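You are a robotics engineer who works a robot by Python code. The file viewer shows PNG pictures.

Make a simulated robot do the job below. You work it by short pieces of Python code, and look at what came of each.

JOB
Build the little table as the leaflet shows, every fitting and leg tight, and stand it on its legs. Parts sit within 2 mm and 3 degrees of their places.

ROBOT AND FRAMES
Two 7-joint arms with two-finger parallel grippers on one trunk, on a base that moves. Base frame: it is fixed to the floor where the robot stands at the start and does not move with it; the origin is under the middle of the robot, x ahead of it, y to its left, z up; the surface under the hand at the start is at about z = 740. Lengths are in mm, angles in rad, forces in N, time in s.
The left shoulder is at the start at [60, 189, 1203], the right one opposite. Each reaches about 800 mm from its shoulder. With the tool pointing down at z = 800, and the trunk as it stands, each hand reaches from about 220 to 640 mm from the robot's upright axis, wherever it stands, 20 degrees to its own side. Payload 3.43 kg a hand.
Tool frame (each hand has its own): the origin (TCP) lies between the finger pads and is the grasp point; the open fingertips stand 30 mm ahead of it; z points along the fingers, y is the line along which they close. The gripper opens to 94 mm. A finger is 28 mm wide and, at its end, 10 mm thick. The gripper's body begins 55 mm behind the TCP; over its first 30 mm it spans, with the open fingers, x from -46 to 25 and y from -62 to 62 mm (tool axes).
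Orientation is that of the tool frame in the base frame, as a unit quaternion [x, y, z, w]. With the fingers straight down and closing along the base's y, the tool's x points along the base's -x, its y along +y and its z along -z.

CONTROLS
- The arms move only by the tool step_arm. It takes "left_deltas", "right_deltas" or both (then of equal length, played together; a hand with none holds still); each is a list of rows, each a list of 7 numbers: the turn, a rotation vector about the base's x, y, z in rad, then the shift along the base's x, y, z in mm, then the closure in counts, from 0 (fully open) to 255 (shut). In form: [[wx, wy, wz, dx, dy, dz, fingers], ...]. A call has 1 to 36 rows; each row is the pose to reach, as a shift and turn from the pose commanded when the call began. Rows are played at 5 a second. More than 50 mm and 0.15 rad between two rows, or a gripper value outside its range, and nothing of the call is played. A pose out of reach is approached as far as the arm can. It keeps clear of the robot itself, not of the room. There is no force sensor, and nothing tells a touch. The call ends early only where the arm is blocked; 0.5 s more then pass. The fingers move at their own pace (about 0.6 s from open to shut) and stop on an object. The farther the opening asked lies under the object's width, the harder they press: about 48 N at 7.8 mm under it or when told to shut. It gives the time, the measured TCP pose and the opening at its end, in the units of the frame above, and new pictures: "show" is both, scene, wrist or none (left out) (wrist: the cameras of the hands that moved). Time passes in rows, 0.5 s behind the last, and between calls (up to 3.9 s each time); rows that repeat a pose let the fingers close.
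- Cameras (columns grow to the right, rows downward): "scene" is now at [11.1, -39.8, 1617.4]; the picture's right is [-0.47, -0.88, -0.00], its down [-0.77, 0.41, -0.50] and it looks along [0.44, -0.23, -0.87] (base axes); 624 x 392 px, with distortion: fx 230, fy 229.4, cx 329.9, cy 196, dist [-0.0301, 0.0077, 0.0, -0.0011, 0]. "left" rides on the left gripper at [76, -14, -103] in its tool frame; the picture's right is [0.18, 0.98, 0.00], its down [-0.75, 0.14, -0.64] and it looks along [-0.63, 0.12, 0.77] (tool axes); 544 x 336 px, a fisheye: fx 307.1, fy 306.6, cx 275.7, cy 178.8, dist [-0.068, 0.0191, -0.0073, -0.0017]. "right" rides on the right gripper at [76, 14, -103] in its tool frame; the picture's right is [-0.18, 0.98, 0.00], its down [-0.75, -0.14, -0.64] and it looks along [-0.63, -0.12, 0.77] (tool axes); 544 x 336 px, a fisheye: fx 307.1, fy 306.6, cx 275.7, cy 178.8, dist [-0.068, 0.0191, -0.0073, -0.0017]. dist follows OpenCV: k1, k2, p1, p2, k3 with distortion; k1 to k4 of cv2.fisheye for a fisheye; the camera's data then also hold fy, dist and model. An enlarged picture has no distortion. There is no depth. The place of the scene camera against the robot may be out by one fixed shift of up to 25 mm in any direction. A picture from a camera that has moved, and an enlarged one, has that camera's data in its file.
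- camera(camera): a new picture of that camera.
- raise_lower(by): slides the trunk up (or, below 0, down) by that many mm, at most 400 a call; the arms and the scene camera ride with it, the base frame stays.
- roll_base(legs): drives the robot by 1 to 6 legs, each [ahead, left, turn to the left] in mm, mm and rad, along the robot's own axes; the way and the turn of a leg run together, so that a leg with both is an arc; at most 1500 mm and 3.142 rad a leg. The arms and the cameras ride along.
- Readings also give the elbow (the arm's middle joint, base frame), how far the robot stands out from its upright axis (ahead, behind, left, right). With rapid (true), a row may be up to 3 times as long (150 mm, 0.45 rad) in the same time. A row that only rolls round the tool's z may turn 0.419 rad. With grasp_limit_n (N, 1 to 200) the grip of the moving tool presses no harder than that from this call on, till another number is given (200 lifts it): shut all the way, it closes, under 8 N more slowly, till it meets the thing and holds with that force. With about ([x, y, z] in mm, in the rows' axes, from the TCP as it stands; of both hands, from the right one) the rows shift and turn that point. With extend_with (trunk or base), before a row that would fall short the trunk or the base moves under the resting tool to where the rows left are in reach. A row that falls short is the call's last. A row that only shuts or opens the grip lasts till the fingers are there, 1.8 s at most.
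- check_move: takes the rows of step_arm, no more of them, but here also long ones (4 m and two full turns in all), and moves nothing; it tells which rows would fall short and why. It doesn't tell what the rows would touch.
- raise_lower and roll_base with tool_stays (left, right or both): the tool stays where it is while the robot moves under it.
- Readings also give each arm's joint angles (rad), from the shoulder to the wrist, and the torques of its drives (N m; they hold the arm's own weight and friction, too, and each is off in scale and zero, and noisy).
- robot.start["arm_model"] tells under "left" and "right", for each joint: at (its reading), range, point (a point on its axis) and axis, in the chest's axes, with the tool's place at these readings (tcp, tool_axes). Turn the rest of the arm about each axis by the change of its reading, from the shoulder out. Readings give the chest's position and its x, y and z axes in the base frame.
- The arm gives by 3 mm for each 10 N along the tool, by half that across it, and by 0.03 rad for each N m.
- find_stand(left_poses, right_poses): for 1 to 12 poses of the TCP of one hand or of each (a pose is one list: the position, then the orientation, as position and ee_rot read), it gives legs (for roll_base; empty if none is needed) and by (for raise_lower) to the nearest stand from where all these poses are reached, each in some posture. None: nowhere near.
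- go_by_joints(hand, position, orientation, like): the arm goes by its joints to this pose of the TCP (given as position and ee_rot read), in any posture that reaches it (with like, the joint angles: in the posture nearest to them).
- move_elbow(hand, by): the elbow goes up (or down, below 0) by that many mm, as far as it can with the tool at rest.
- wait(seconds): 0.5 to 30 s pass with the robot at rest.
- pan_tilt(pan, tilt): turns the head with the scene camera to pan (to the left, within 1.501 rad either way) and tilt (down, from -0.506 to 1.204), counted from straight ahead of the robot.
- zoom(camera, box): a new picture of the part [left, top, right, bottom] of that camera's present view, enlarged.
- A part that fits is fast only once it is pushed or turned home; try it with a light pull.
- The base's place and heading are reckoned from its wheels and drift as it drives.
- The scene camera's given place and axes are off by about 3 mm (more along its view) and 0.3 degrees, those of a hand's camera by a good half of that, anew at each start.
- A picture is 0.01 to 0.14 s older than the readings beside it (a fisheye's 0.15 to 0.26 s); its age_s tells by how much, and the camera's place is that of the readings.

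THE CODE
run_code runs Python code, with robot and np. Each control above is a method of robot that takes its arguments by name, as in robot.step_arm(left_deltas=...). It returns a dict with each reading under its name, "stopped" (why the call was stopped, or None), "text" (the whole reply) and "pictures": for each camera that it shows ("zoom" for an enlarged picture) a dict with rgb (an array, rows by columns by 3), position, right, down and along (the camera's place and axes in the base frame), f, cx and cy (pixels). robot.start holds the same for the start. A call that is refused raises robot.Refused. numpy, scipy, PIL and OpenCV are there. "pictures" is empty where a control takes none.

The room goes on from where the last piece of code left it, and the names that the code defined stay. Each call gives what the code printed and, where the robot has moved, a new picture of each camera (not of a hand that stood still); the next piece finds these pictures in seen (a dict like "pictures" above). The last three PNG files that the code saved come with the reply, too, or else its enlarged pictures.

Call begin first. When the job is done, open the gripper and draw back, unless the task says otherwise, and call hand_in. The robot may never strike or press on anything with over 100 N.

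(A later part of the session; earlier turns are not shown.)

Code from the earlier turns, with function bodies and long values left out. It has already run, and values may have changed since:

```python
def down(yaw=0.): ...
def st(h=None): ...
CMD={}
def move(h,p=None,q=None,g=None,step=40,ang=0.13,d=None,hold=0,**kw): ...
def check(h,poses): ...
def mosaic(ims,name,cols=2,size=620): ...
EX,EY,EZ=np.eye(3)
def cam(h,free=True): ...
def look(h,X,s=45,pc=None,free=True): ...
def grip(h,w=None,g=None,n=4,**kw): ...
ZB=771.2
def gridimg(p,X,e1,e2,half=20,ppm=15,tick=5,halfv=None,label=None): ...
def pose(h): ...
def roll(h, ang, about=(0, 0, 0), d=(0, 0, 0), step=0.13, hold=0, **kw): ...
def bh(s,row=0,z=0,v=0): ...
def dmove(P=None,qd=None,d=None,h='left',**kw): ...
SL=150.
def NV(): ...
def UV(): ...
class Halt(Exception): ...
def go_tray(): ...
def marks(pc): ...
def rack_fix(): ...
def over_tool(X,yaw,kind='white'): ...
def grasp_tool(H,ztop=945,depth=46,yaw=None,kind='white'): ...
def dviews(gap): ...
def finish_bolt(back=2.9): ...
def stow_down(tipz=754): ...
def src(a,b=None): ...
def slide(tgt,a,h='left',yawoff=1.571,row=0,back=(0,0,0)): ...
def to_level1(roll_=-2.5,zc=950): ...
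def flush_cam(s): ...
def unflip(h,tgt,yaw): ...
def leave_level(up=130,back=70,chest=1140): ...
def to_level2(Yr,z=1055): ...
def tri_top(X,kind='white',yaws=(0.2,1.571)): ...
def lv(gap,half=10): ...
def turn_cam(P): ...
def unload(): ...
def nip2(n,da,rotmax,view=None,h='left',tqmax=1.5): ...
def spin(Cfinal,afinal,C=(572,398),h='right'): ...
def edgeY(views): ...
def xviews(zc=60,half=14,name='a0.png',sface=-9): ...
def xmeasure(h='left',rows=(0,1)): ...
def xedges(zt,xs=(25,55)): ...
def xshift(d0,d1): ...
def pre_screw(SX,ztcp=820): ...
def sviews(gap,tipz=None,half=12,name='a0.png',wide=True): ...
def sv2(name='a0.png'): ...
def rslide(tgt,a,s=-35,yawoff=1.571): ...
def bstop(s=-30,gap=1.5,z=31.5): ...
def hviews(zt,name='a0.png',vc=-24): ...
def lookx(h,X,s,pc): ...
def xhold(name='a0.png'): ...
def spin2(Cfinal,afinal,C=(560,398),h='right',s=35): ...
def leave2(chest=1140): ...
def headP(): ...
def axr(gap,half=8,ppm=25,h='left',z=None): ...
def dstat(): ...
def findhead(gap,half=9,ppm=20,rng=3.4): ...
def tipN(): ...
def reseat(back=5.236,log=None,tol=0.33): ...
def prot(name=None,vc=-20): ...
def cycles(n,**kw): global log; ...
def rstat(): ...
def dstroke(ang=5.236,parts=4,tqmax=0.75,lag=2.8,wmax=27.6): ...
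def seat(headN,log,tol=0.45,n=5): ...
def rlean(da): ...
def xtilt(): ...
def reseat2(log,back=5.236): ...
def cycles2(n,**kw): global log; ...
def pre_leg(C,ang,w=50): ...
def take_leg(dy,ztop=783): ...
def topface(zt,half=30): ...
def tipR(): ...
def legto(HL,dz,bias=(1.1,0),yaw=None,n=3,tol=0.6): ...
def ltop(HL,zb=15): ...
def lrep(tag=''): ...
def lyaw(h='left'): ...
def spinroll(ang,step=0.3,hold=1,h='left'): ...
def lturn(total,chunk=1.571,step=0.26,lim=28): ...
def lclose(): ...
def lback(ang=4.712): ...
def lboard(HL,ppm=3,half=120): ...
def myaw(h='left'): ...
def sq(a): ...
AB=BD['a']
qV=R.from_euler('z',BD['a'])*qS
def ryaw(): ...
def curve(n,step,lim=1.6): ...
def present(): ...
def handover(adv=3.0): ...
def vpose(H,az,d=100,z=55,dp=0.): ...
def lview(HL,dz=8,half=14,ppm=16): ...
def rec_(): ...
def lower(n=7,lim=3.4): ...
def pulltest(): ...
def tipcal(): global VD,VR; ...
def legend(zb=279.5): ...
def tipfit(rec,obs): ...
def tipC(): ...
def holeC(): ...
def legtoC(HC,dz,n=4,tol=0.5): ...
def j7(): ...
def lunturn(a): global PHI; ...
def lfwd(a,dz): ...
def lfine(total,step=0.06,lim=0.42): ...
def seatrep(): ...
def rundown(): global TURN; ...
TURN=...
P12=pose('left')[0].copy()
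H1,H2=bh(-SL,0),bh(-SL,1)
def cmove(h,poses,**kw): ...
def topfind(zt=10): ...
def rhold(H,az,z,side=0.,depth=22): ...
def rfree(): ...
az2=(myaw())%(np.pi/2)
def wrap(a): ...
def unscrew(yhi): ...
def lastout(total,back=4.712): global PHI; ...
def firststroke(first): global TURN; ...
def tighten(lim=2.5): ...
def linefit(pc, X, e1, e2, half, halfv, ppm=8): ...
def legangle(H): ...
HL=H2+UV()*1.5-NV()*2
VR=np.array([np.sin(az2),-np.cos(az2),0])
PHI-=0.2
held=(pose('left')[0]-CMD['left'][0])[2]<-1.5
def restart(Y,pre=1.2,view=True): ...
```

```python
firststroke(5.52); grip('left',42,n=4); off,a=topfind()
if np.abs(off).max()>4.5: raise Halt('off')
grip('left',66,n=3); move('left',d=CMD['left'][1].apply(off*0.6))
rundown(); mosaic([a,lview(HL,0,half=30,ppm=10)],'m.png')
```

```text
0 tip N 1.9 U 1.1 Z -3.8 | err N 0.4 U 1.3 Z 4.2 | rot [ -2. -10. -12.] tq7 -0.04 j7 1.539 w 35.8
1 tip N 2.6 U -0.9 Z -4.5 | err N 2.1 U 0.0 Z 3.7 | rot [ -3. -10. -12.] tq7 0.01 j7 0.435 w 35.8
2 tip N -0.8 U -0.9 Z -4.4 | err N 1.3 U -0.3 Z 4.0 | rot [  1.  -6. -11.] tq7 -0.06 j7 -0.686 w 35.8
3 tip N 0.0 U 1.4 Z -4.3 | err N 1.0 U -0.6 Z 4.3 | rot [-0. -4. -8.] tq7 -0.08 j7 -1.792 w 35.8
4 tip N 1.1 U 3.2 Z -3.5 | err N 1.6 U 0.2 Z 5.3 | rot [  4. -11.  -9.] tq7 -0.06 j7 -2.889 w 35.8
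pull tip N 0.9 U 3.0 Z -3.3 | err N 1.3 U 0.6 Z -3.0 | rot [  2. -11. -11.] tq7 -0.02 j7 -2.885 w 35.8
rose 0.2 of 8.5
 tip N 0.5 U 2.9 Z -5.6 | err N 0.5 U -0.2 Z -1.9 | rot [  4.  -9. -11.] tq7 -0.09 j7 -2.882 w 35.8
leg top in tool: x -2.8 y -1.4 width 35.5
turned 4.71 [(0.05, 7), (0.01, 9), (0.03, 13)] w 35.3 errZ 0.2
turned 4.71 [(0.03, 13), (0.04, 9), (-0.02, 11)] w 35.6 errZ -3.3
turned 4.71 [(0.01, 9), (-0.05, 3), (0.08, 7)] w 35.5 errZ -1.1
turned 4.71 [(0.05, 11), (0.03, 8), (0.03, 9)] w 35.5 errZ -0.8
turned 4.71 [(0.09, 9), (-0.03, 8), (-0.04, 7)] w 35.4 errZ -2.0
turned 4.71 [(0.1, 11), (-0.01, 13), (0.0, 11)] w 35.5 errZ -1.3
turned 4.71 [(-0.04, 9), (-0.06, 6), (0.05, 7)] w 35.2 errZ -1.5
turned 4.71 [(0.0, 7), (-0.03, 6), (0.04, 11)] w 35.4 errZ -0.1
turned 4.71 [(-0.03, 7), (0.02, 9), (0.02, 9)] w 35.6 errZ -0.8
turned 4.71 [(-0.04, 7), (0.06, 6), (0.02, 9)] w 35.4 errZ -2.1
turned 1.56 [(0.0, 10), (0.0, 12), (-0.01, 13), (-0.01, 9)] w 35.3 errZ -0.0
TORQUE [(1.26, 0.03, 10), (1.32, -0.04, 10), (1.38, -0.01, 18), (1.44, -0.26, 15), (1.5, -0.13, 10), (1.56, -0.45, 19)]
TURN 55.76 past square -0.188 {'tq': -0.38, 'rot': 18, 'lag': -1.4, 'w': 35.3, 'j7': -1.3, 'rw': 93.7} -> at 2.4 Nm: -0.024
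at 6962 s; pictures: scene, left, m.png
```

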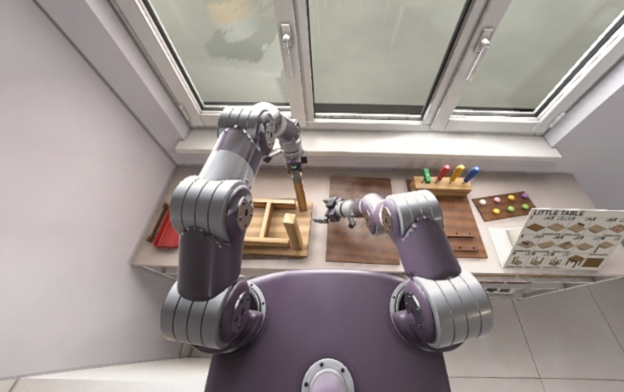

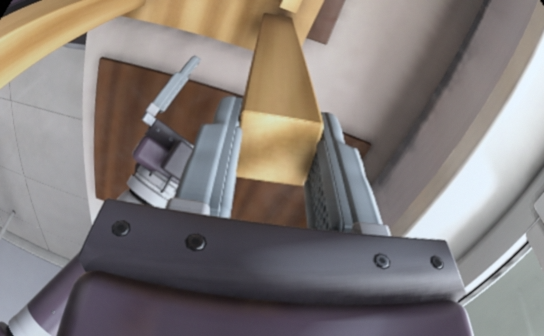

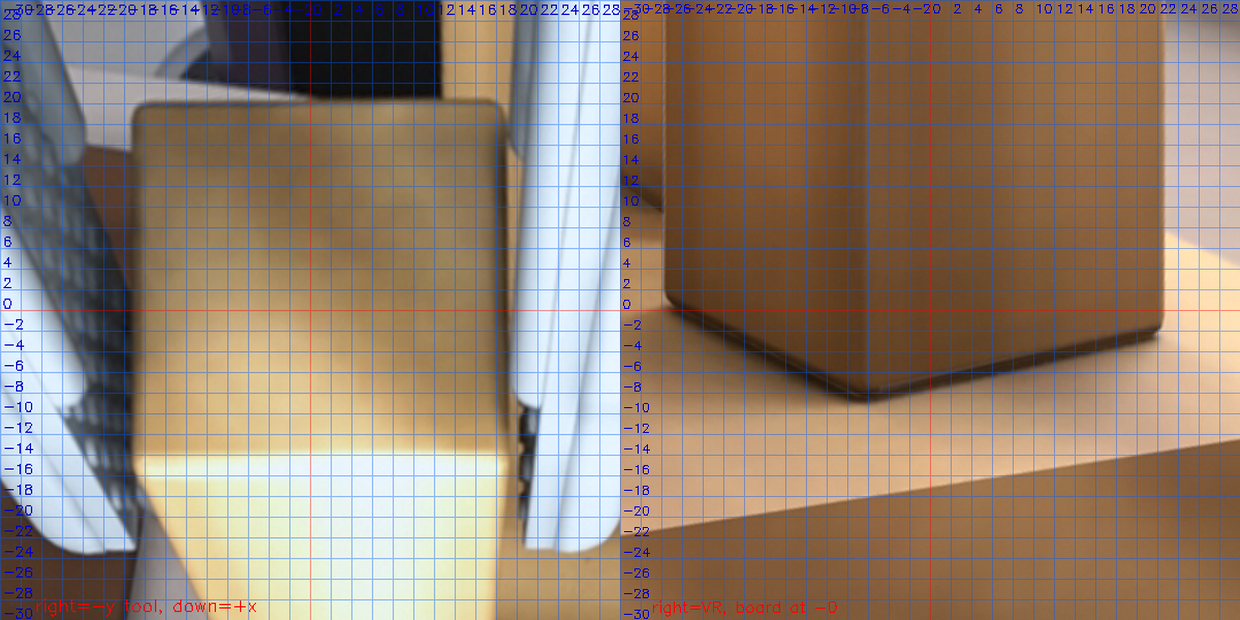

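```python
az1=np.pi/2+AB-0.052; dv=np.array([np.cos(az1),np.sin(az1),0]); rv_=np.array([np.sin(az1),-np.cos(az1),0])
for z_ in (75,100,130): print(z_,check('right',[vpose(H2,az2,125,85),vpose(H1,az1,85,z_),vpose(H1,az1,21,z_)])[:150])
cmove('right',[vpose(H2,az2,125,85),vpose(H1,az1,85,100)],hold=4); st('right')
X=H1+[0,0,40]-dv*18; z=look('right',X,90,free=False)
mosaic([gridimg(z,X,rv_,-EZ,50,6,4,label='near face of leg 10')],'m.png')
```

```text
75 every row is in reach
100 every row is in reach
130 every row is in reach
right p [455.6  88.2 869. ] x [-0.065, -0.657, -0.751] z [0.071, 0.747, -0.661] grip 93.7 j [-0.255, 1.005, 1.531, 0.374, 1.716, 0.792, -2.834]
at 6965 s; pictures: scene, right, m.png
```

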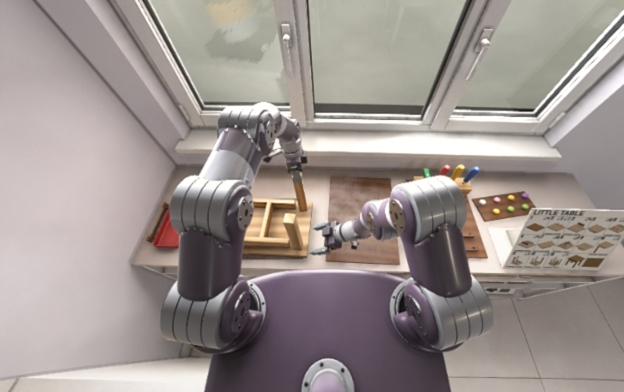

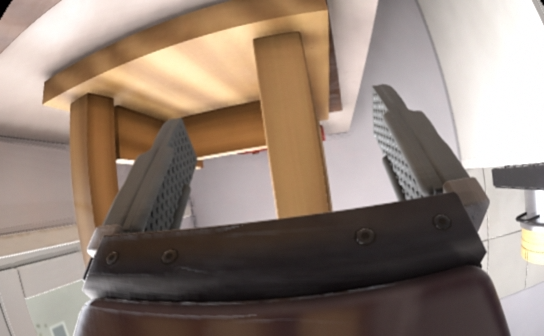

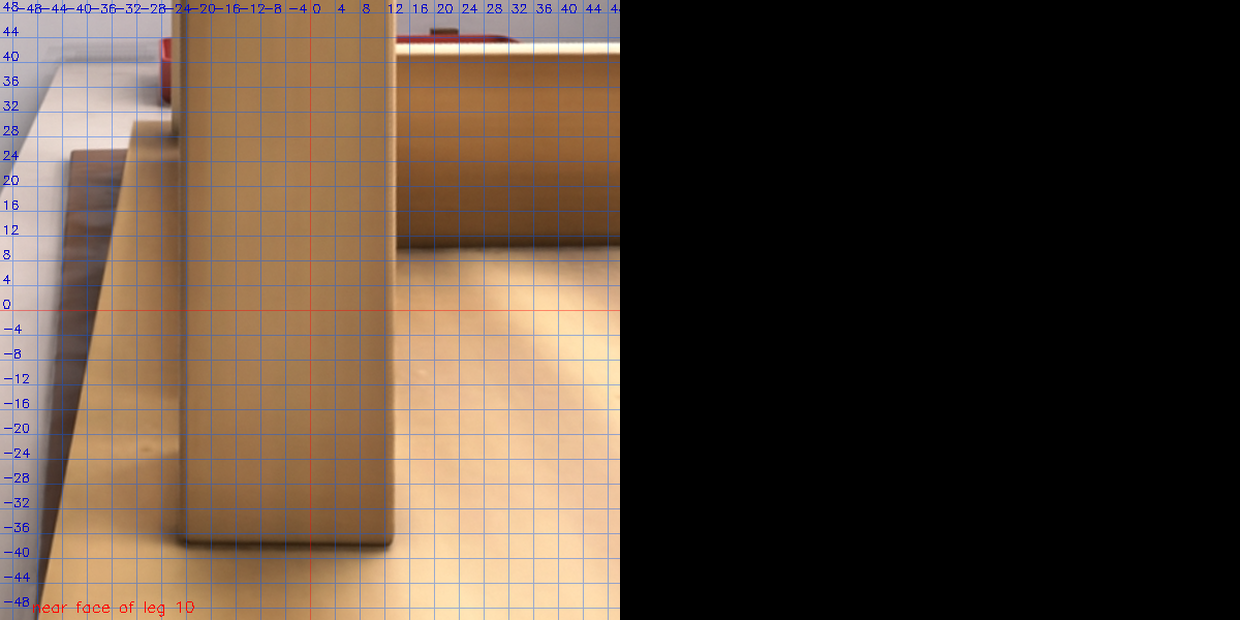

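```python
rhold(H1,az1,100,-3.6,20); r0=pose('right')[0].copy()
def tighten(lim=2.5):
    c=[]; w=dstat()['w']
    for k in range(24):
        c+=curve(1,0.018,lim=9)
        if c[-1][3]>w+1.0 or c[-1][1]<-lim: break
    print(c[-8:])
    roll('left',-dstat()['rot']/1000-0.0,step=0.03,hold=2); print(dstat(),-sq(myaw()-AB))
tighten(2.55)
grip('left',66,n=4); rfree(); move('left',d=[0,0,50],step=20); move('left',q=down(AB),hold=4)
mosaic(legangle(HL),'m.png')
```

```text
[1.6 1.2 0.4]
p [459.3 155.1 871.3] err [ 0.7 -0.9  0.1] rot(tool) [-1.  2.  5.] j7 -2.763 tq7 0.05 w 39.9
[(0.003, -1.86, 61, 35.3, 0.1), (0.017, -2.03, 65, 35.3, 0.2), (0.03, -2.1, 70, 35.3, 0.2), (0.046, -2.31, 73, 35.3, 0.2), (0.063, -2.41, 73, 35.5, 0.2), (0.075, -2.51, 79, 35.7, 0.2), (0.093, -2.53, 79, 36.0, 0.2), (0.109, -2.57, 81, 36.4, 0.3)]
{'tq': -0.68, 'rot': 22, 'lag': -0.4, 'w': 35.5, 'j7': -1.578, 'rw': 39.9} 0.08685909983636075
top edges (slope, + = clockwise): (0.064, 1.9) (0.054, 0.9) (0.064, 1.1) (0.054, 2.0)
board edges: [(0.012, 2.2), (-0.16, -8.0)] [(-0.16, -8.0), (0.016, 2.0)]
at 6988 s; pictures: scene, right, left, m.png
```

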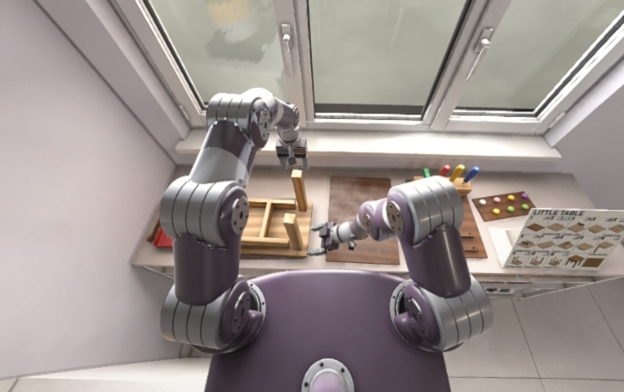

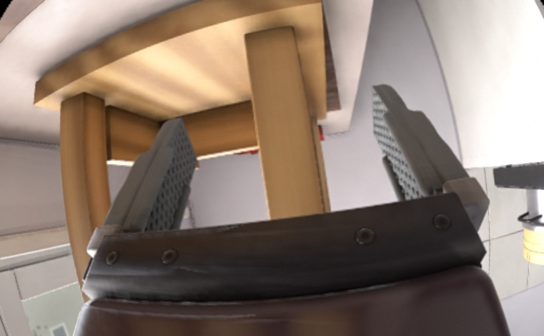

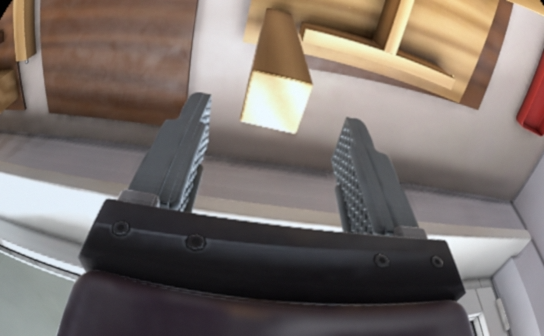

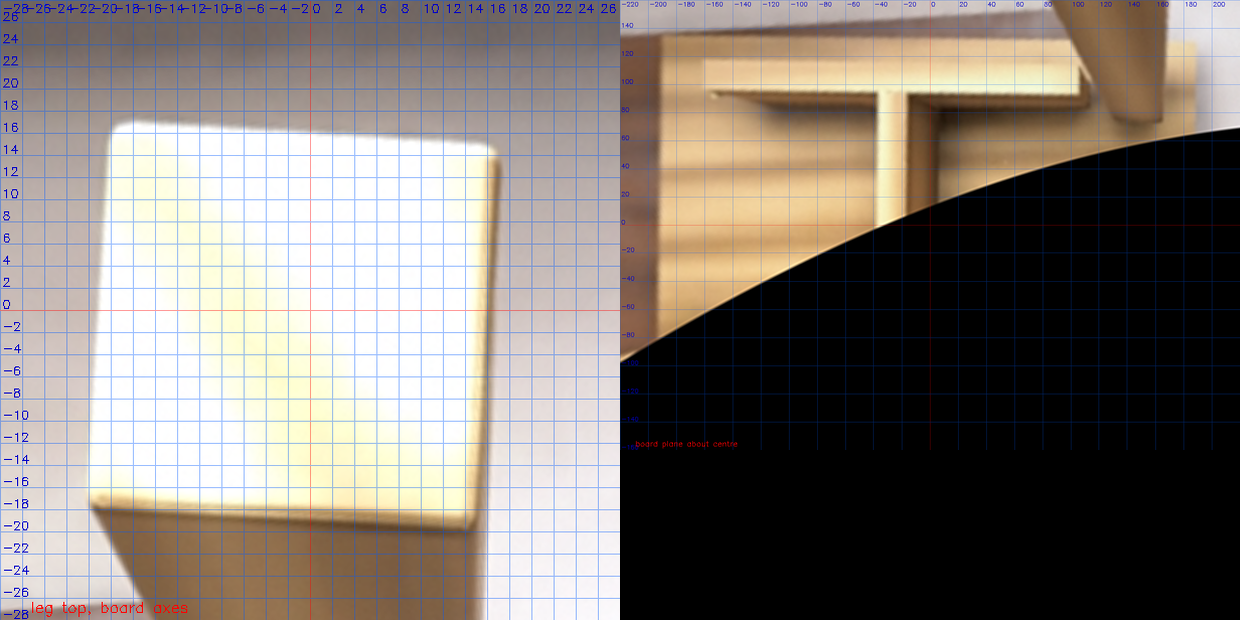

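```python
HL=bh(SL,0)+UV()*2.5+NV()*1.0
move('left',[570,330,1130],down(AB+0.6)); move('left',[P12[0]-1,P12[1]-0.5,1105],down(AB+0.346+1.571),hold=1); move('left',d=[0,0,ZB+279.3-1105],step=15,hold=4); st('left')
off,a=topfind()
if np.abs(off).max()>5.5: mosaic([a],'m.png'); raise Halt('off')
move('left',d=CMD['left'][1].apply(off*0.8)); lclose(); PHI=55.7
unscrew(2.54); lrep(); pulltest(); held=(pose('left')[0]-CMD['left'][0])[2]<-1.5; dmove(d=[0,0,-3.4],hold=2); print(held,PHI)
mosaic([a,topfind()[1]],'m.png')
```

```text
left p [ 477.5  478.3 1051.3] x [0.308, -0.951, -0.006] z [0.0, 0.006, -1.0] grip 65.7 j [0.634, 0.581, 0.623, 1.477, -0.009, 0.456, 1.253]
leg top in tool: x -0.5 y -0.6 width 34.5
phi 55.08 -0.01 13 35.5 1.89 errZ -0.4
phi 50.36 -0.05 14 35.4 1.901 errZ 0.3
phi 45.65 0.02 9 35.5 1.897 errZ 0.9
phi 40.94 0.03 10 35.5 1.901 errZ 1.5
phi 36.23 0.03 11 35.5 1.901 errZ 0.4
phi 31.52 -0.02 16 35.1 1.909 errZ -0.8
phi 26.80 0.0 11 35.5 1.897 errZ -0.2
phi 22.09 -0.05 11 35.6 1.899 errZ 0.7
phi 17.38 -0.09 16 35.4 1.894 errZ -0.4
phi 12.67 -0.03 14 35.4 1.911 errZ -0.3
phi 7.95 -0.02 11 35.7 1.901 errZ 0.2
phi 4.81 0.03 16 35.5 1.906 errZ 0.9
 tip N -0.3 U 4.2 Z -1.1 | err N 0.2 U 1.3 Z 0.9 | rot [  0. -14. -16.] tq7 0.03 j7 1.906 w 35.5
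pull tip N -0.2 U 4.8 Z -1.1 | err N -0.3 U 1.4 Z -2.5 | rot [  3. -14. -11.] tq7 -0.05 j7 1.899 w 35.5
rose 0.0 of 3.4
True 4.81151754256333
leg top in tool: x 2.4 y 1.1 width 34.8
at 7131 s; pictures: scene, left, m.png
```

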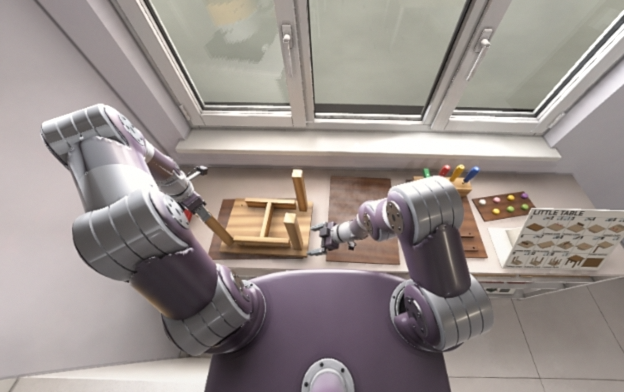

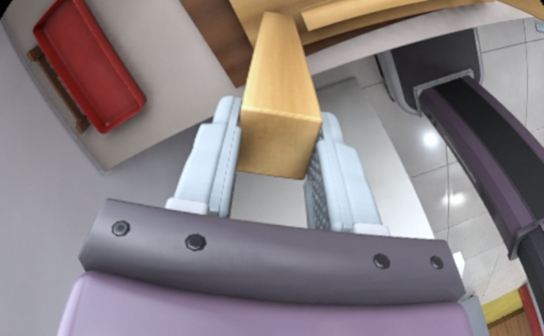

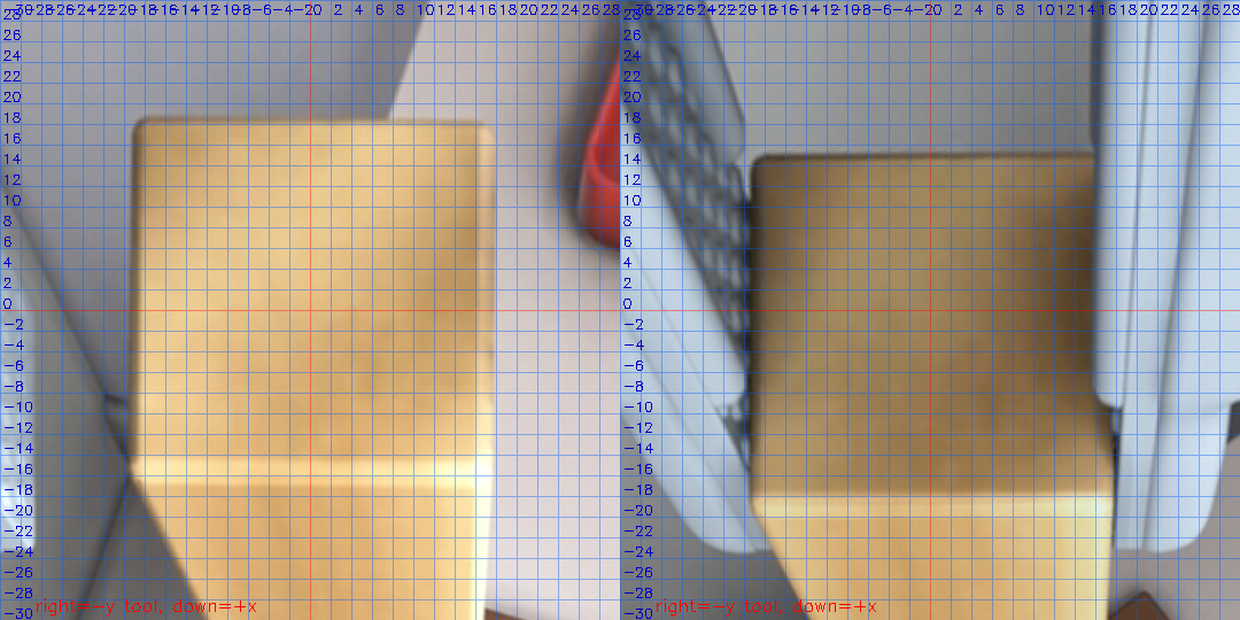

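```python
grip('left',42,n=4); move('left',d=[0,0,-2.0])
lastout(5.74); 
z0=tipR()[2]-HL[2]
for k in range(2):
    if (pose('left')[0]-CMD['left'][0])[2]<-4.2 or tipR()[2]-HL[2]>0.5: break
    move('left',d=[0,0,1.3],hold=1); lrep('up')
move('left',hold=3); print(lyaw()-AB)
z=look('left',HL,100,free=False); b=gridimg(z,HL,-UV(),-NV(),48,7,4,label='board plane')
mosaic([b,legend(280),topfind()[1]],'m.png')
```

```text
regrip tip N -2.6 U 0.8 Z -3.9 | err N -0.1 U -0.2 Z 0.1 | rot [  1. -12. -14.] tq7 0.02 j7 -2.85 w 35.8
3.38 tip N -0.5 U -1.1 Z -3.6 | err N 0.6 U -0.0 Z 0.9 | rot [ -1. -12. -16.] tq7 -0.02 j7 -1.428 w 35.8
1.94 tip N 1.4 U 0.4 Z -3.3 | err N 0.2 U -0.1 Z 1.0 | rot [ -3. -14. -16.] tq7 0.01 j7 0.042 w 35.8
0.51 tip N 1.8 U 3.0 Z -3.8 | err N 1.3 U 0.5 Z 0.2 | rot [  0. -14. -12.] tq7 0.0 j7 1.496 w 35.8
-0.93 tip N -0.6 U 1.8 Z -3.8 | err N 1.2 U 0.1 Z -0.0 | rot [ -1. -12.  -9.] tq7 0.02 j7 2.901 w 35.8
up tip N 0.2 U 2.3 Z -3.8 | err N 1.0 U 0.0 Z -1.4 | rot [-0. -8. -9.] tq7 0.0 j7 2.897 w 35.8
up tip N 0.6 U 3.4 Z -1.7 | err N 0.1 U 1.1 Z -0.7 | rot [-2. -4. -5.] tq7 -0.04 j7 2.89 w 35.8
up tip N 1.3 U 3.3 Z -1.2 | err N 0.7 U 1.0 Z -1.6 | rot [-2. -4. -7.] tq7 -0.01 j7 2.892 w 35.8
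up tip N 1.6 U 2.5 Z 0.1 | err N 1.1 U 0.2 Z -1.6 | rot [-2. -4. -7.] tq7 0.01 j7 2.892 w 35.8
up tip N 1.4 U 3.0 Z 1.4 | err N 0.8 U 0.7 Z -1.6 | rot [-2. -4. -7.] tq7 0.02 j7 2.892 w 35.8
-2.715185307179587
leg top in tool: x -1.9 y 2.0 width 35.0
at 7155 s; pictures: scene, left, m.png
```

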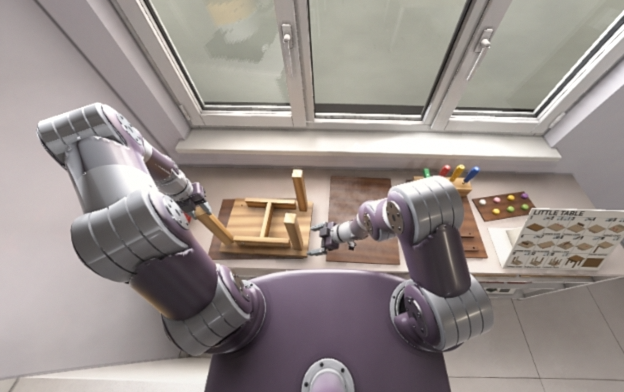

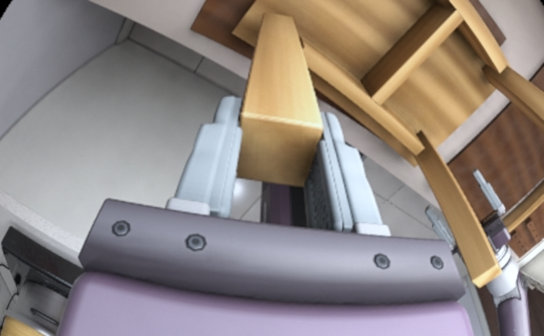

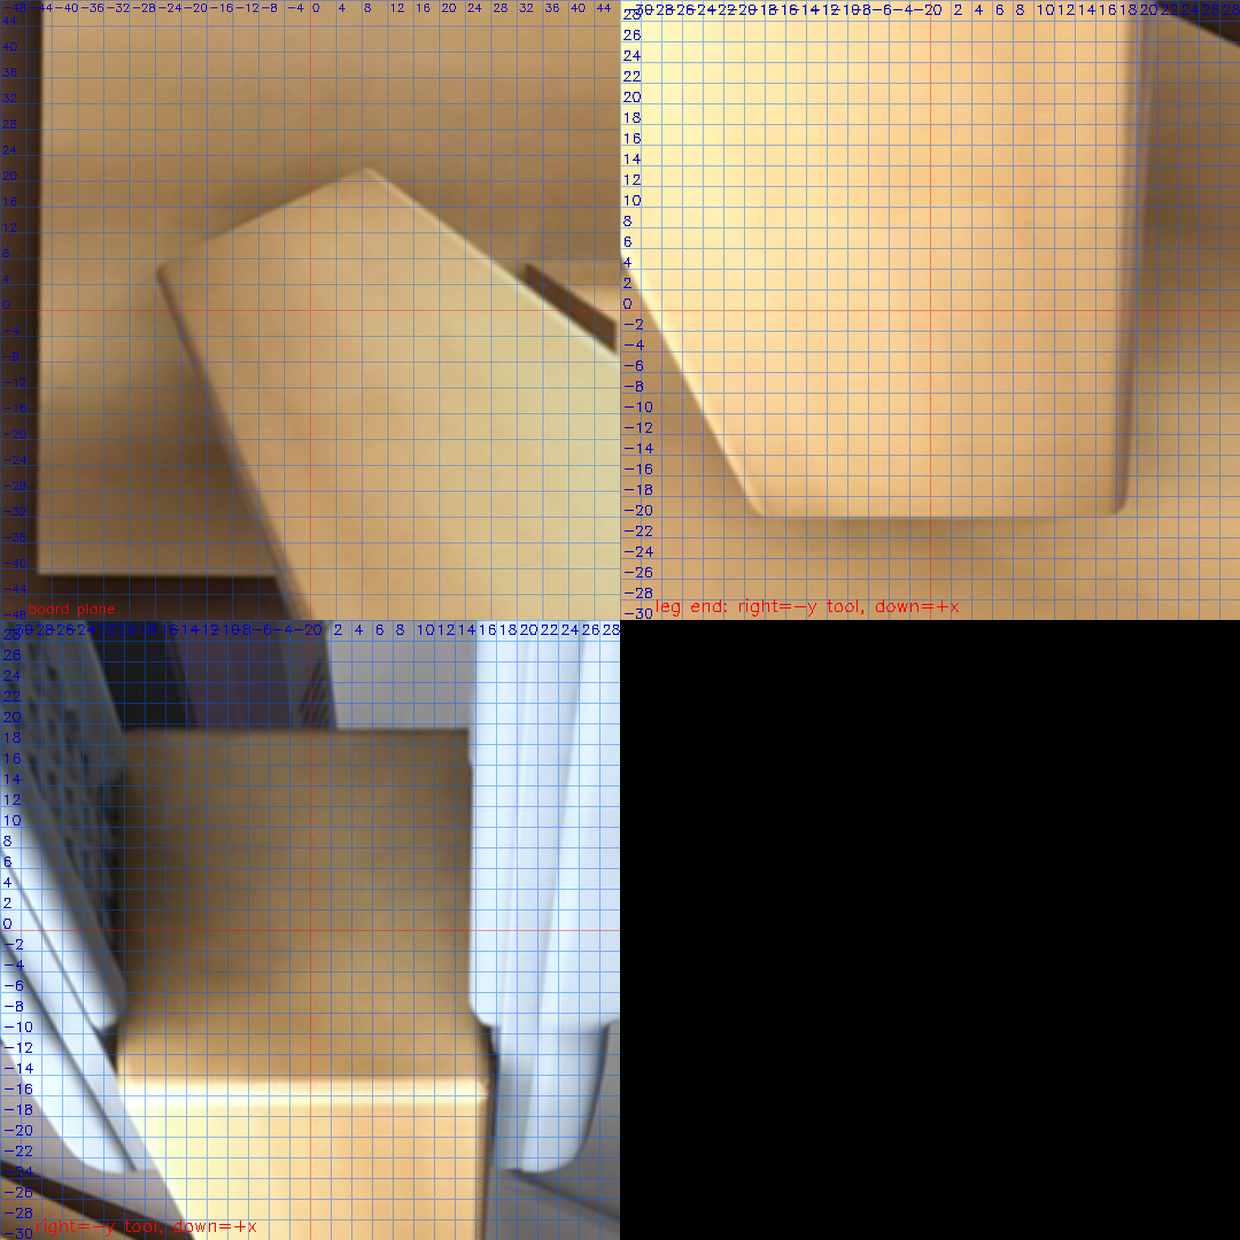

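```python
TC=np.array([2.3,-0.9,289.0]); Y=2.547
move('left',d=-NV()*0.8)
roll('left',(lyaw()-AB)%(2*np.pi)-(Y-1.2),hold=4); lrep()
t_=tipC()-HL; print('tipC N %.1f U %.1f Z %.1f'%(t_@NV(),t_@UV(),t_[2]))
z=look('left',HL,110,free=False); b=gridimg(z,HL,-UV(),-NV(),48,7,4,label='board plane')
print('left edge',linefit(z,HL+UV()*40,-NV(),UV(),36,6),'near edge',linefit(z,HL-NV()*40,-UV(),-NV(),30,6))
mosaic([b],'m.png')
```

```text
tip N 0.6 U 1.0 Z 1.5 | err N 1.1 U 1.4 Z -1.5 | rot [ -3.  -8. -13.] tq7 -0.01 j7 0.696 w 35.8
tipC N -0.2 U 1.8 Z 3.8
left edge (0.016, 3.0) near edge (0.01, 0.0)
at 7160 s; pictures: scene, left, m.png
```

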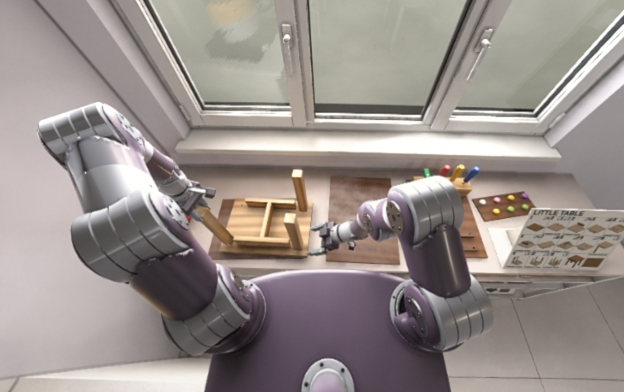

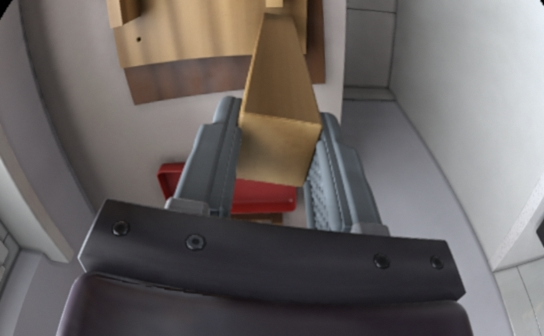

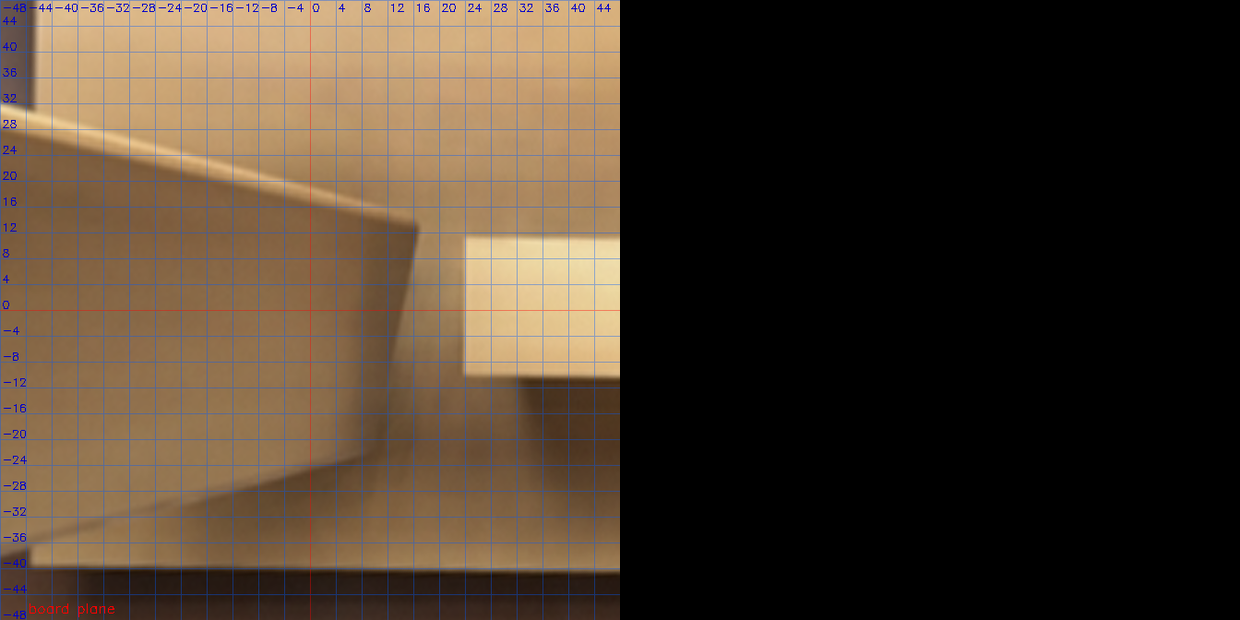

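```python
move('left',d=UV()*0.8); restart(Y,view=False)
if tipR()[2]-HL[2]>-2.6: raise Halt('not in the mouth')
firststroke(4.74); grip('left',42,n=4); off,a=topfind()
if np.abs(off).max()>4.5: raise Halt('off')
grip('left',66,n=3); move('left',d=CMD['left'][1].apply(off*0.6)+[0,0,1.0])
rundown(); mosaic([a],'m.png')
```

```text
tip N 0.7 U 0.1 Z 1.0 | err N 1.2 U -0.4 Z -0.8 | rot [ -3.  -8. -13.] tq7 -0.01 j7 0.698 w 35.8
 tip N 0.3 U 1.2 Z -0.1 | err N 0.7 U 0.7 Z -0.7 | rot [ -3.  -8. -13.] tq7 -0.05 j7 0.698 w 35.8
 tip N -0.1 U 0.5 Z -1.3 | err N 0.3 U 0.0 Z -0.7 | rot [ -3.  -8. -13.] tq7 0.03 j7 0.695 w 35.8
 tip N -0.3 U 0.0 Z -1.5 | err N 0.2 U -0.4 Z 0.3 | rot [ -3.  -8. -13.] tq7 -0.05 j7 0.696 w 35.8
 tip N 0.4 U 3.2 Z -3.7 | err N 0.5 U 2.2 Z -0.7 | rot [ -2. -10. -13.] tq7 0.05 j7 0.693 w 35.8
 tip N 0.2 U 2.9 Z -3.9 | err N 0.6 U 2.4 Z 0.3 | rot [ -3.  -8. -13.] tq7 -0.07 j7 0.695 w 35.8
 tip N 0.2 U 2.9 Z -3.9 | err N 0.6 U 2.4 Z 1.5 | rot [ -3.  -8. -13.] tq7 -0.04 j7 0.695 w 35.8
 tip N 0.4 U 2.9 Z -3.9 | err N 0.9 U 2.5 Z 2.7 | rot [ -3.  -8. -15.] tq7 -0.01 j7 0.696 w 35.8
 tip N 0.2 U 3.0 Z -3.9 | err N 0.7 U 2.6 Z 3.9 | rot [ -3.  -8. -13.] tq7 0.01 j7 0.693 w 35.8
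settle tip N 1.1 U 1.5 Z -4.3 | err N 1.4 U 0.2 Z 4.3 | rot [ -3.  -9. -12.] tq7 -0.01 j7 1.098 w 35.8
settle tip N -1.3 U 3.6 Z -3.7 | err N -0.4 U 2.5 Z 4.9 | rot [-6. -9. -6.] tq7 0.03 j7 1.492 w 35.8
settle tip N -2.0 U 4.4 Z -3.7 | err N -0.7 U 2.5 Z 4.9 | rot [ -5. -11.  -7.] tq7 -0.01 j7 1.887 w 35.8
start yaw 2.5541694007141205
0 tip N -0.4 U 4.0 Z -3.8 | err N -0.2 U 2.4 Z 5.0 | rot [ -3. -11. -15.] tq7 -0.03 j7 0.949 w 35.8
1 tip N -1.1 U 2.0 Z -4.0 | err N -0.6 U 2.7 Z 5.0 | rot [ 0. -8. -9.] tq7 0.0 j7 -0.028 w 35.8
2 tip N -0.4 U 0.1 Z -3.6 | err N 1.7 U 0.7 Z 5.6 | rot [  0.  -9. -10.] tq7 0.01 j7 -0.988 w 35.8
3 tip N -1.4 U 0.9 Z -3.8 | err N 1.4 U 1.1 Z 5.6 | rot [  0. -13. -12.] tq7 -0.04 j7 -1.944 w 35.8
4 tip N -2.1 U 3.5 Z -4.0 | err N 1.2 U 0.8 Z 5.6 | rot [  2. -10. -13.] tq7 -0.06 j7 -2.876 w 35.8
pull tip N -3.1 U 2.1 Z -4.3 | err N -0.6 U 0.3 Z -3.2 | rot [ -2. -11. -10.] tq7 0.01 j7 -2.885 w 35.8
rose -0.3 of 8.5
 tip N -3.0 U 1.8 Z -4.3 | err N -0.1 U -0.5 Z 0.2 | rot [  0. -10. -10.] tq7 -0.04 j7 -2.876 w 35.8
leg top in tool: x -1.6 y 2.1 width 35.0
turned 4.71 [(0.02, 8), (0.03, 11), (0.06, 10)] w 35.6 errZ -1.5
turned 4.71 [(0.04, 8), (0.05, 11), (0.07, 8)] w 35.5 errZ -0.9
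turned 4.71 [(-0.05, 12), (-0.01, 6), (0.02, 8)] w 35.5 errZ -1.3
turned 4.71 [(0.04, 8), (0.06, 11), (-0.05, 8)] w 35.3 errZ -0.2
turned 4.71 [(-0.04, 12), (-0.09, 6), (0.02, 6)] w 35.2 errZ -1.1
turned 4.71 [(-0.06, 5), (-0.03, 9), (-0.06, 6)] w 35.5 errZ -0.8
turned 4.71 [(0.04, 15), (0.05, 11), (-0.04, 10)] w 35.5 errZ -0.3
turned 4.71 [(0.04, 10), (0.03, 11), (-0.02, 10)] w 35.4 errZ 0.1
turned 4.71 [(0.0, 6), (-0.03, 9), (0.04, 13)] w 35.4 errZ 1.1
turned 4.71 [(0.05, 15), (0.01, 11), (-0.02, 10)] w 35.1 errZ -0.5
turned 2.34 [(0.01, 8), (0.09, 8), (0.01, 11), (0.02, 12), (0.0, 15), (0.0, 13)] w 35.7 errZ -0.4
TORQUE [(1.38, -0.02, 8), (1.44, 0.04, 18), (1.5, -0.2, 18), (1.56, -0.23, 25), (1.62, -0.42, 26), (1.68, -0.86, 46)]
TURN 55.88 past square -0.100 {'tq': -0.72, 'rot': 30, 'lag': -0.6, 'w': 35.5, 'j7': -2.169, 'rw': 93.6} -> at 2.4 Nm: 0.033
at 7340 s; pictures: scene, left, m.png
```

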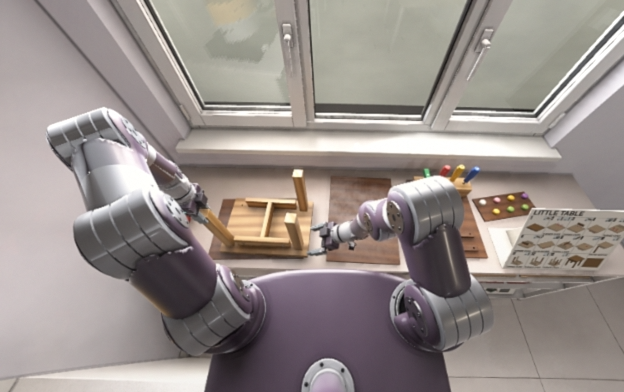

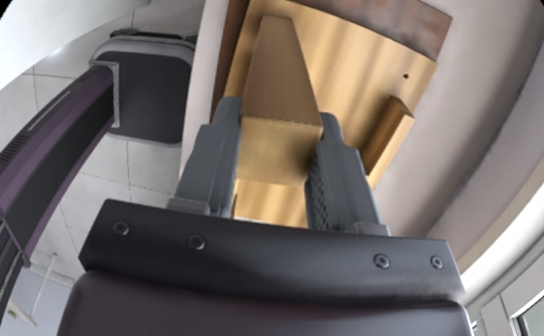

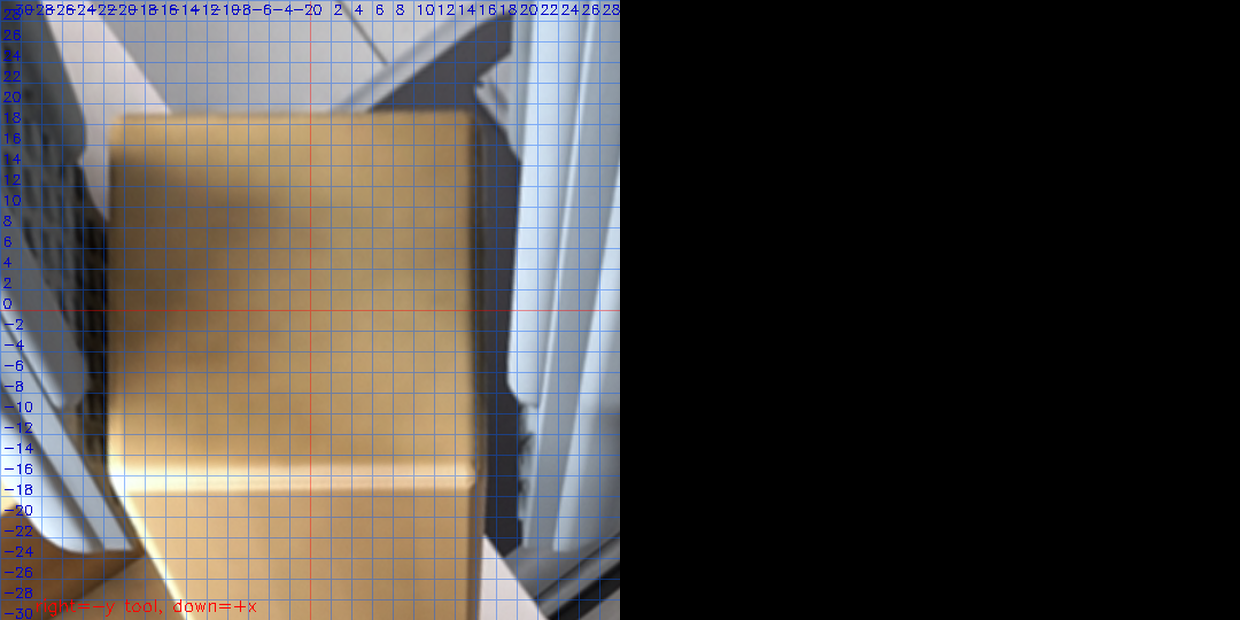

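```python
rhold(H1,az1,100,-3.6,20); r0=pose('right')[0].copy()
def tighten(lim=2.5,amax=0.075):
    c=[]; w=dstat()['w']
    for k in range(24):
        c+=curve(1,0.016,lim=9)
        if c[-1][3]>w+1.0 or c[-1][1]<-lim or (c[-1][0]>amax and c[-1][1]<-1.9): break
    print(c[-8:])
    roll('left',-dstat()['rot']/1000-0.0,step=0.03,hold=2); print(dstat(),-sq(myaw()-AB))
tighten(2.4)
grip('left',66,n=4); rfree(); move('left',d=[0,0,50],step=20); move('left',q=down(AB),hold=4)
mosaic(legangle(HL),'m.png')
```

```text
[0.5 0.8 0.2]
p [459.3 154.8 869.5] err [-0.4 -1.2 -1.7] rot(tool) [6. 6. 3.] j7 -2.756 tq7 0.05 w 39.8
[(-0.043, -1.4, 53, 35.6, -0.1), (-0.031, -1.35, 57, 35.4, -0.1), (-0.018, -1.6, 60, 35.4, -0.1), (-0.009, -1.83, 67, 35.4, -0.1), (0.007, -1.71, 67, 35.9, -0.1), (0.019, -1.84, 71, 36.0, -0.1), (0.031, -1.91, 76, 36.1, -0.1), (0.047, -2.09, 76, 36.7, -0.1)]
{'tq': -0.52, 'rot': 25, 'lag': -1.6, 'w': 35.6, 'j7': -2.288, 'rw': 39.8} 0.021568896991444708
top edges (slope, + = clockwise): (0.0, 0.4) (0.0, -2.0) (-0.01, -0.6) (0.01, 0.1)
board edges: [(0.012, 6.5), (-0.16, -8.0)] [(0.012, -2.2), (0.054, -0.5)]
at 7361 s; pictures: scene, left, m.png
```

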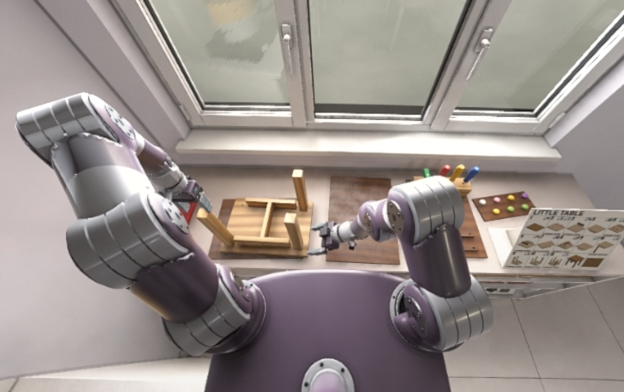

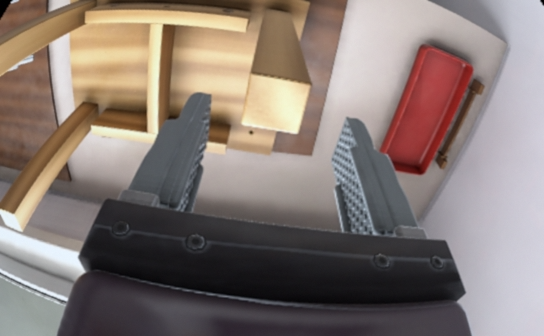

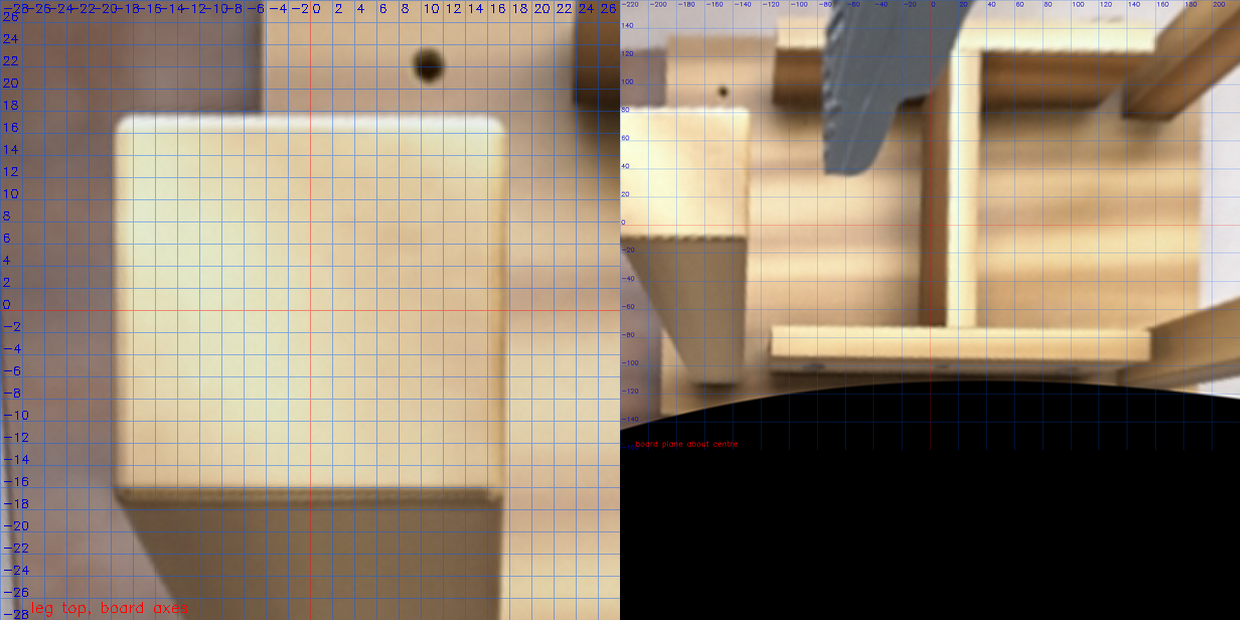

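```python
rhold(H1,az1,100,-3.6,20); r0=pose('right')[0].copy()
move('left',d=[0,0,ZB+280.5-CMD['left'][0][2]],step=15,hold=4); off,a=topfind()
move('left',d=CMD['left'][1].apply(off*0.8),hold=1); lclose(); print(pose('left')[0],dstat())
tighten(2.45)
grip('left',66,n=4); rfree(); move('left',d=[0,0,50],step=20); move('left',q=down(AB),hold=4)
mosaic(legangle(HL)[:1]+[a],'m.png')
```

```text
[0.5 1.9 1. ]
p [457.9 154.5 871.4] err [-0.4 -1.6  0.2] rot(tool) [3. 1. 8.] j7 -2.744 tq7 -0.17 w 40.0
leg top in tool: x 1.6 y 0.6 width 34.8
[ 477.38  478.72 1052.3 ] {'tq': 0.32, 'rot': -3, 'lag': -1.3, 'w': 35.5, 'j7': -0.695, 'rw': 40.0}
[(0.009, -0.27, 23, 35.4, -0.1), (0.012, -0.64, 36, 35.4, -0.1), (0.015, -1.34, 49, 35.4, -0.1), (0.018, -1.68, 62, 35.5, -0.1), (0.024, -2.16, 72, 35.5, -0.0), (0.032, -2.41, 80, 35.5, -0.0), (0.051, -2.41, 77, 35.8, -0.1), (0.062, -2.52, 82, 36.2, 0.0)]
{'tq': -0.62, 'rot': 19, 'lag': -0.9, 'w': 35.6, 'j7': -0.742, 'rw': 40.0} 0.042553478986757654
top edges (slope, + = clockwise): (0.024, -0.2) (0.02, -2.5) (0.01, 0.1) (0.03, 0.8)
board edges: [(0.008, 6.8), (-0.16, -8.0)] [(0.026, 0.2), (0.054, 0.2)]
at 7380 s; pictures: scene, m.png
```

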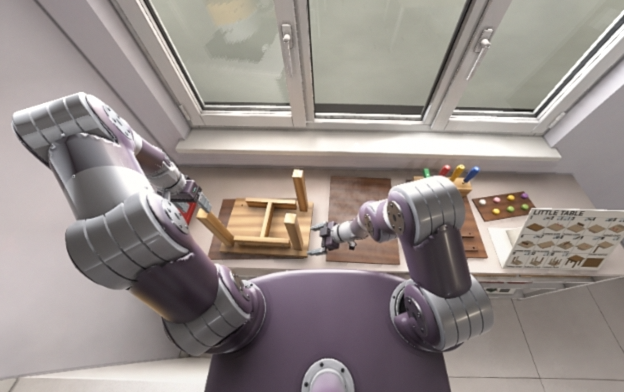

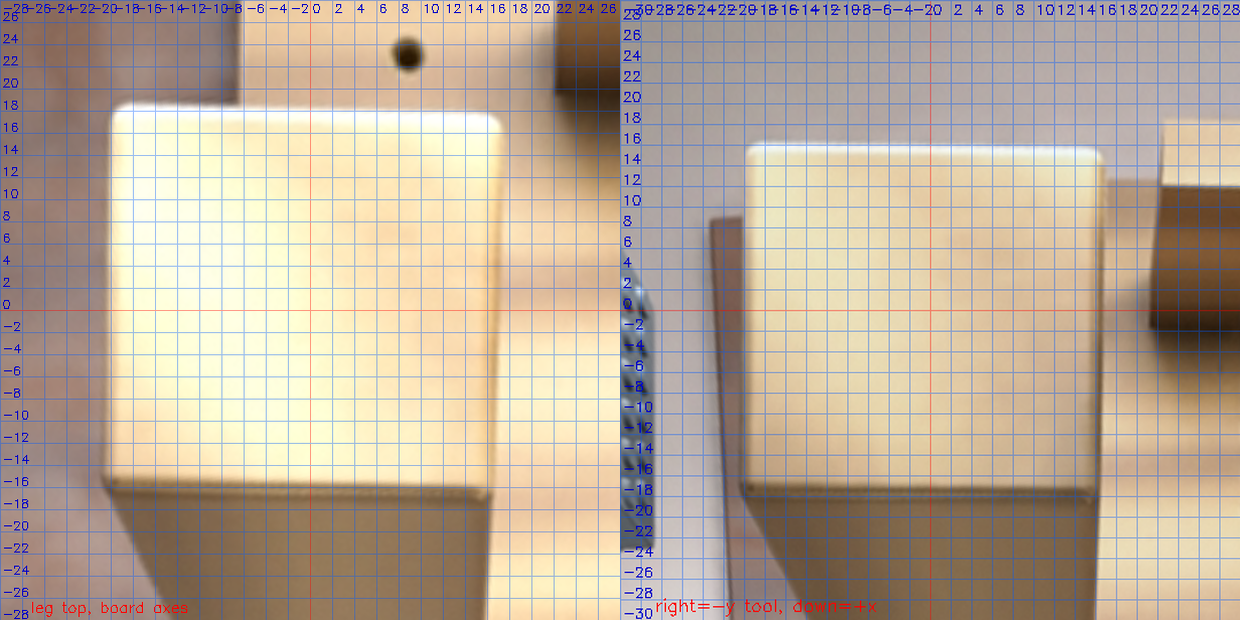

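```python
move('left',[560,330,1150],down(0)); move('left',[500,220,1160],down(0))
cmove('right',[([480,-30,940],qV)]); move('right',[520,-150,960],down(1.571)); move('right',[560,-280,960],down(0)); st('right')
move('right',[570,-300,950],down(-1.571)); print(check('right',[([577,-303,930],down(-3.14))]))
move('right',[577,-303,930],down(-3.14),hold=4); st('right')
pc=cam('right'); mosaic([gridimg(pc,[577,-303,775],-EY,-EX,110,3.5,10,halfv=170,label='top plane of the last leg')],'m.png',size=700)
```

```text
right p [ 559.2 -279.8  959.4] x [-1.0, 0.0, 0.003] z [-0.003, -0.005, -1.0] grip 93.3 j [0.337, 0.756, 0.977, 0.883, -0.009, 0.525, -0.323]
every row is in reach
right p [ 576.4 -303.6  928.5] x [1.0, -0.003, -0.002] z [-0.002, 0.001, -1.0] grip 93.3 j [0.377, 0.944, 0.853, 0.782, 0.0, 0.564, 2.77]
at 7397 s; pictures: scene, right, left, m.png
```

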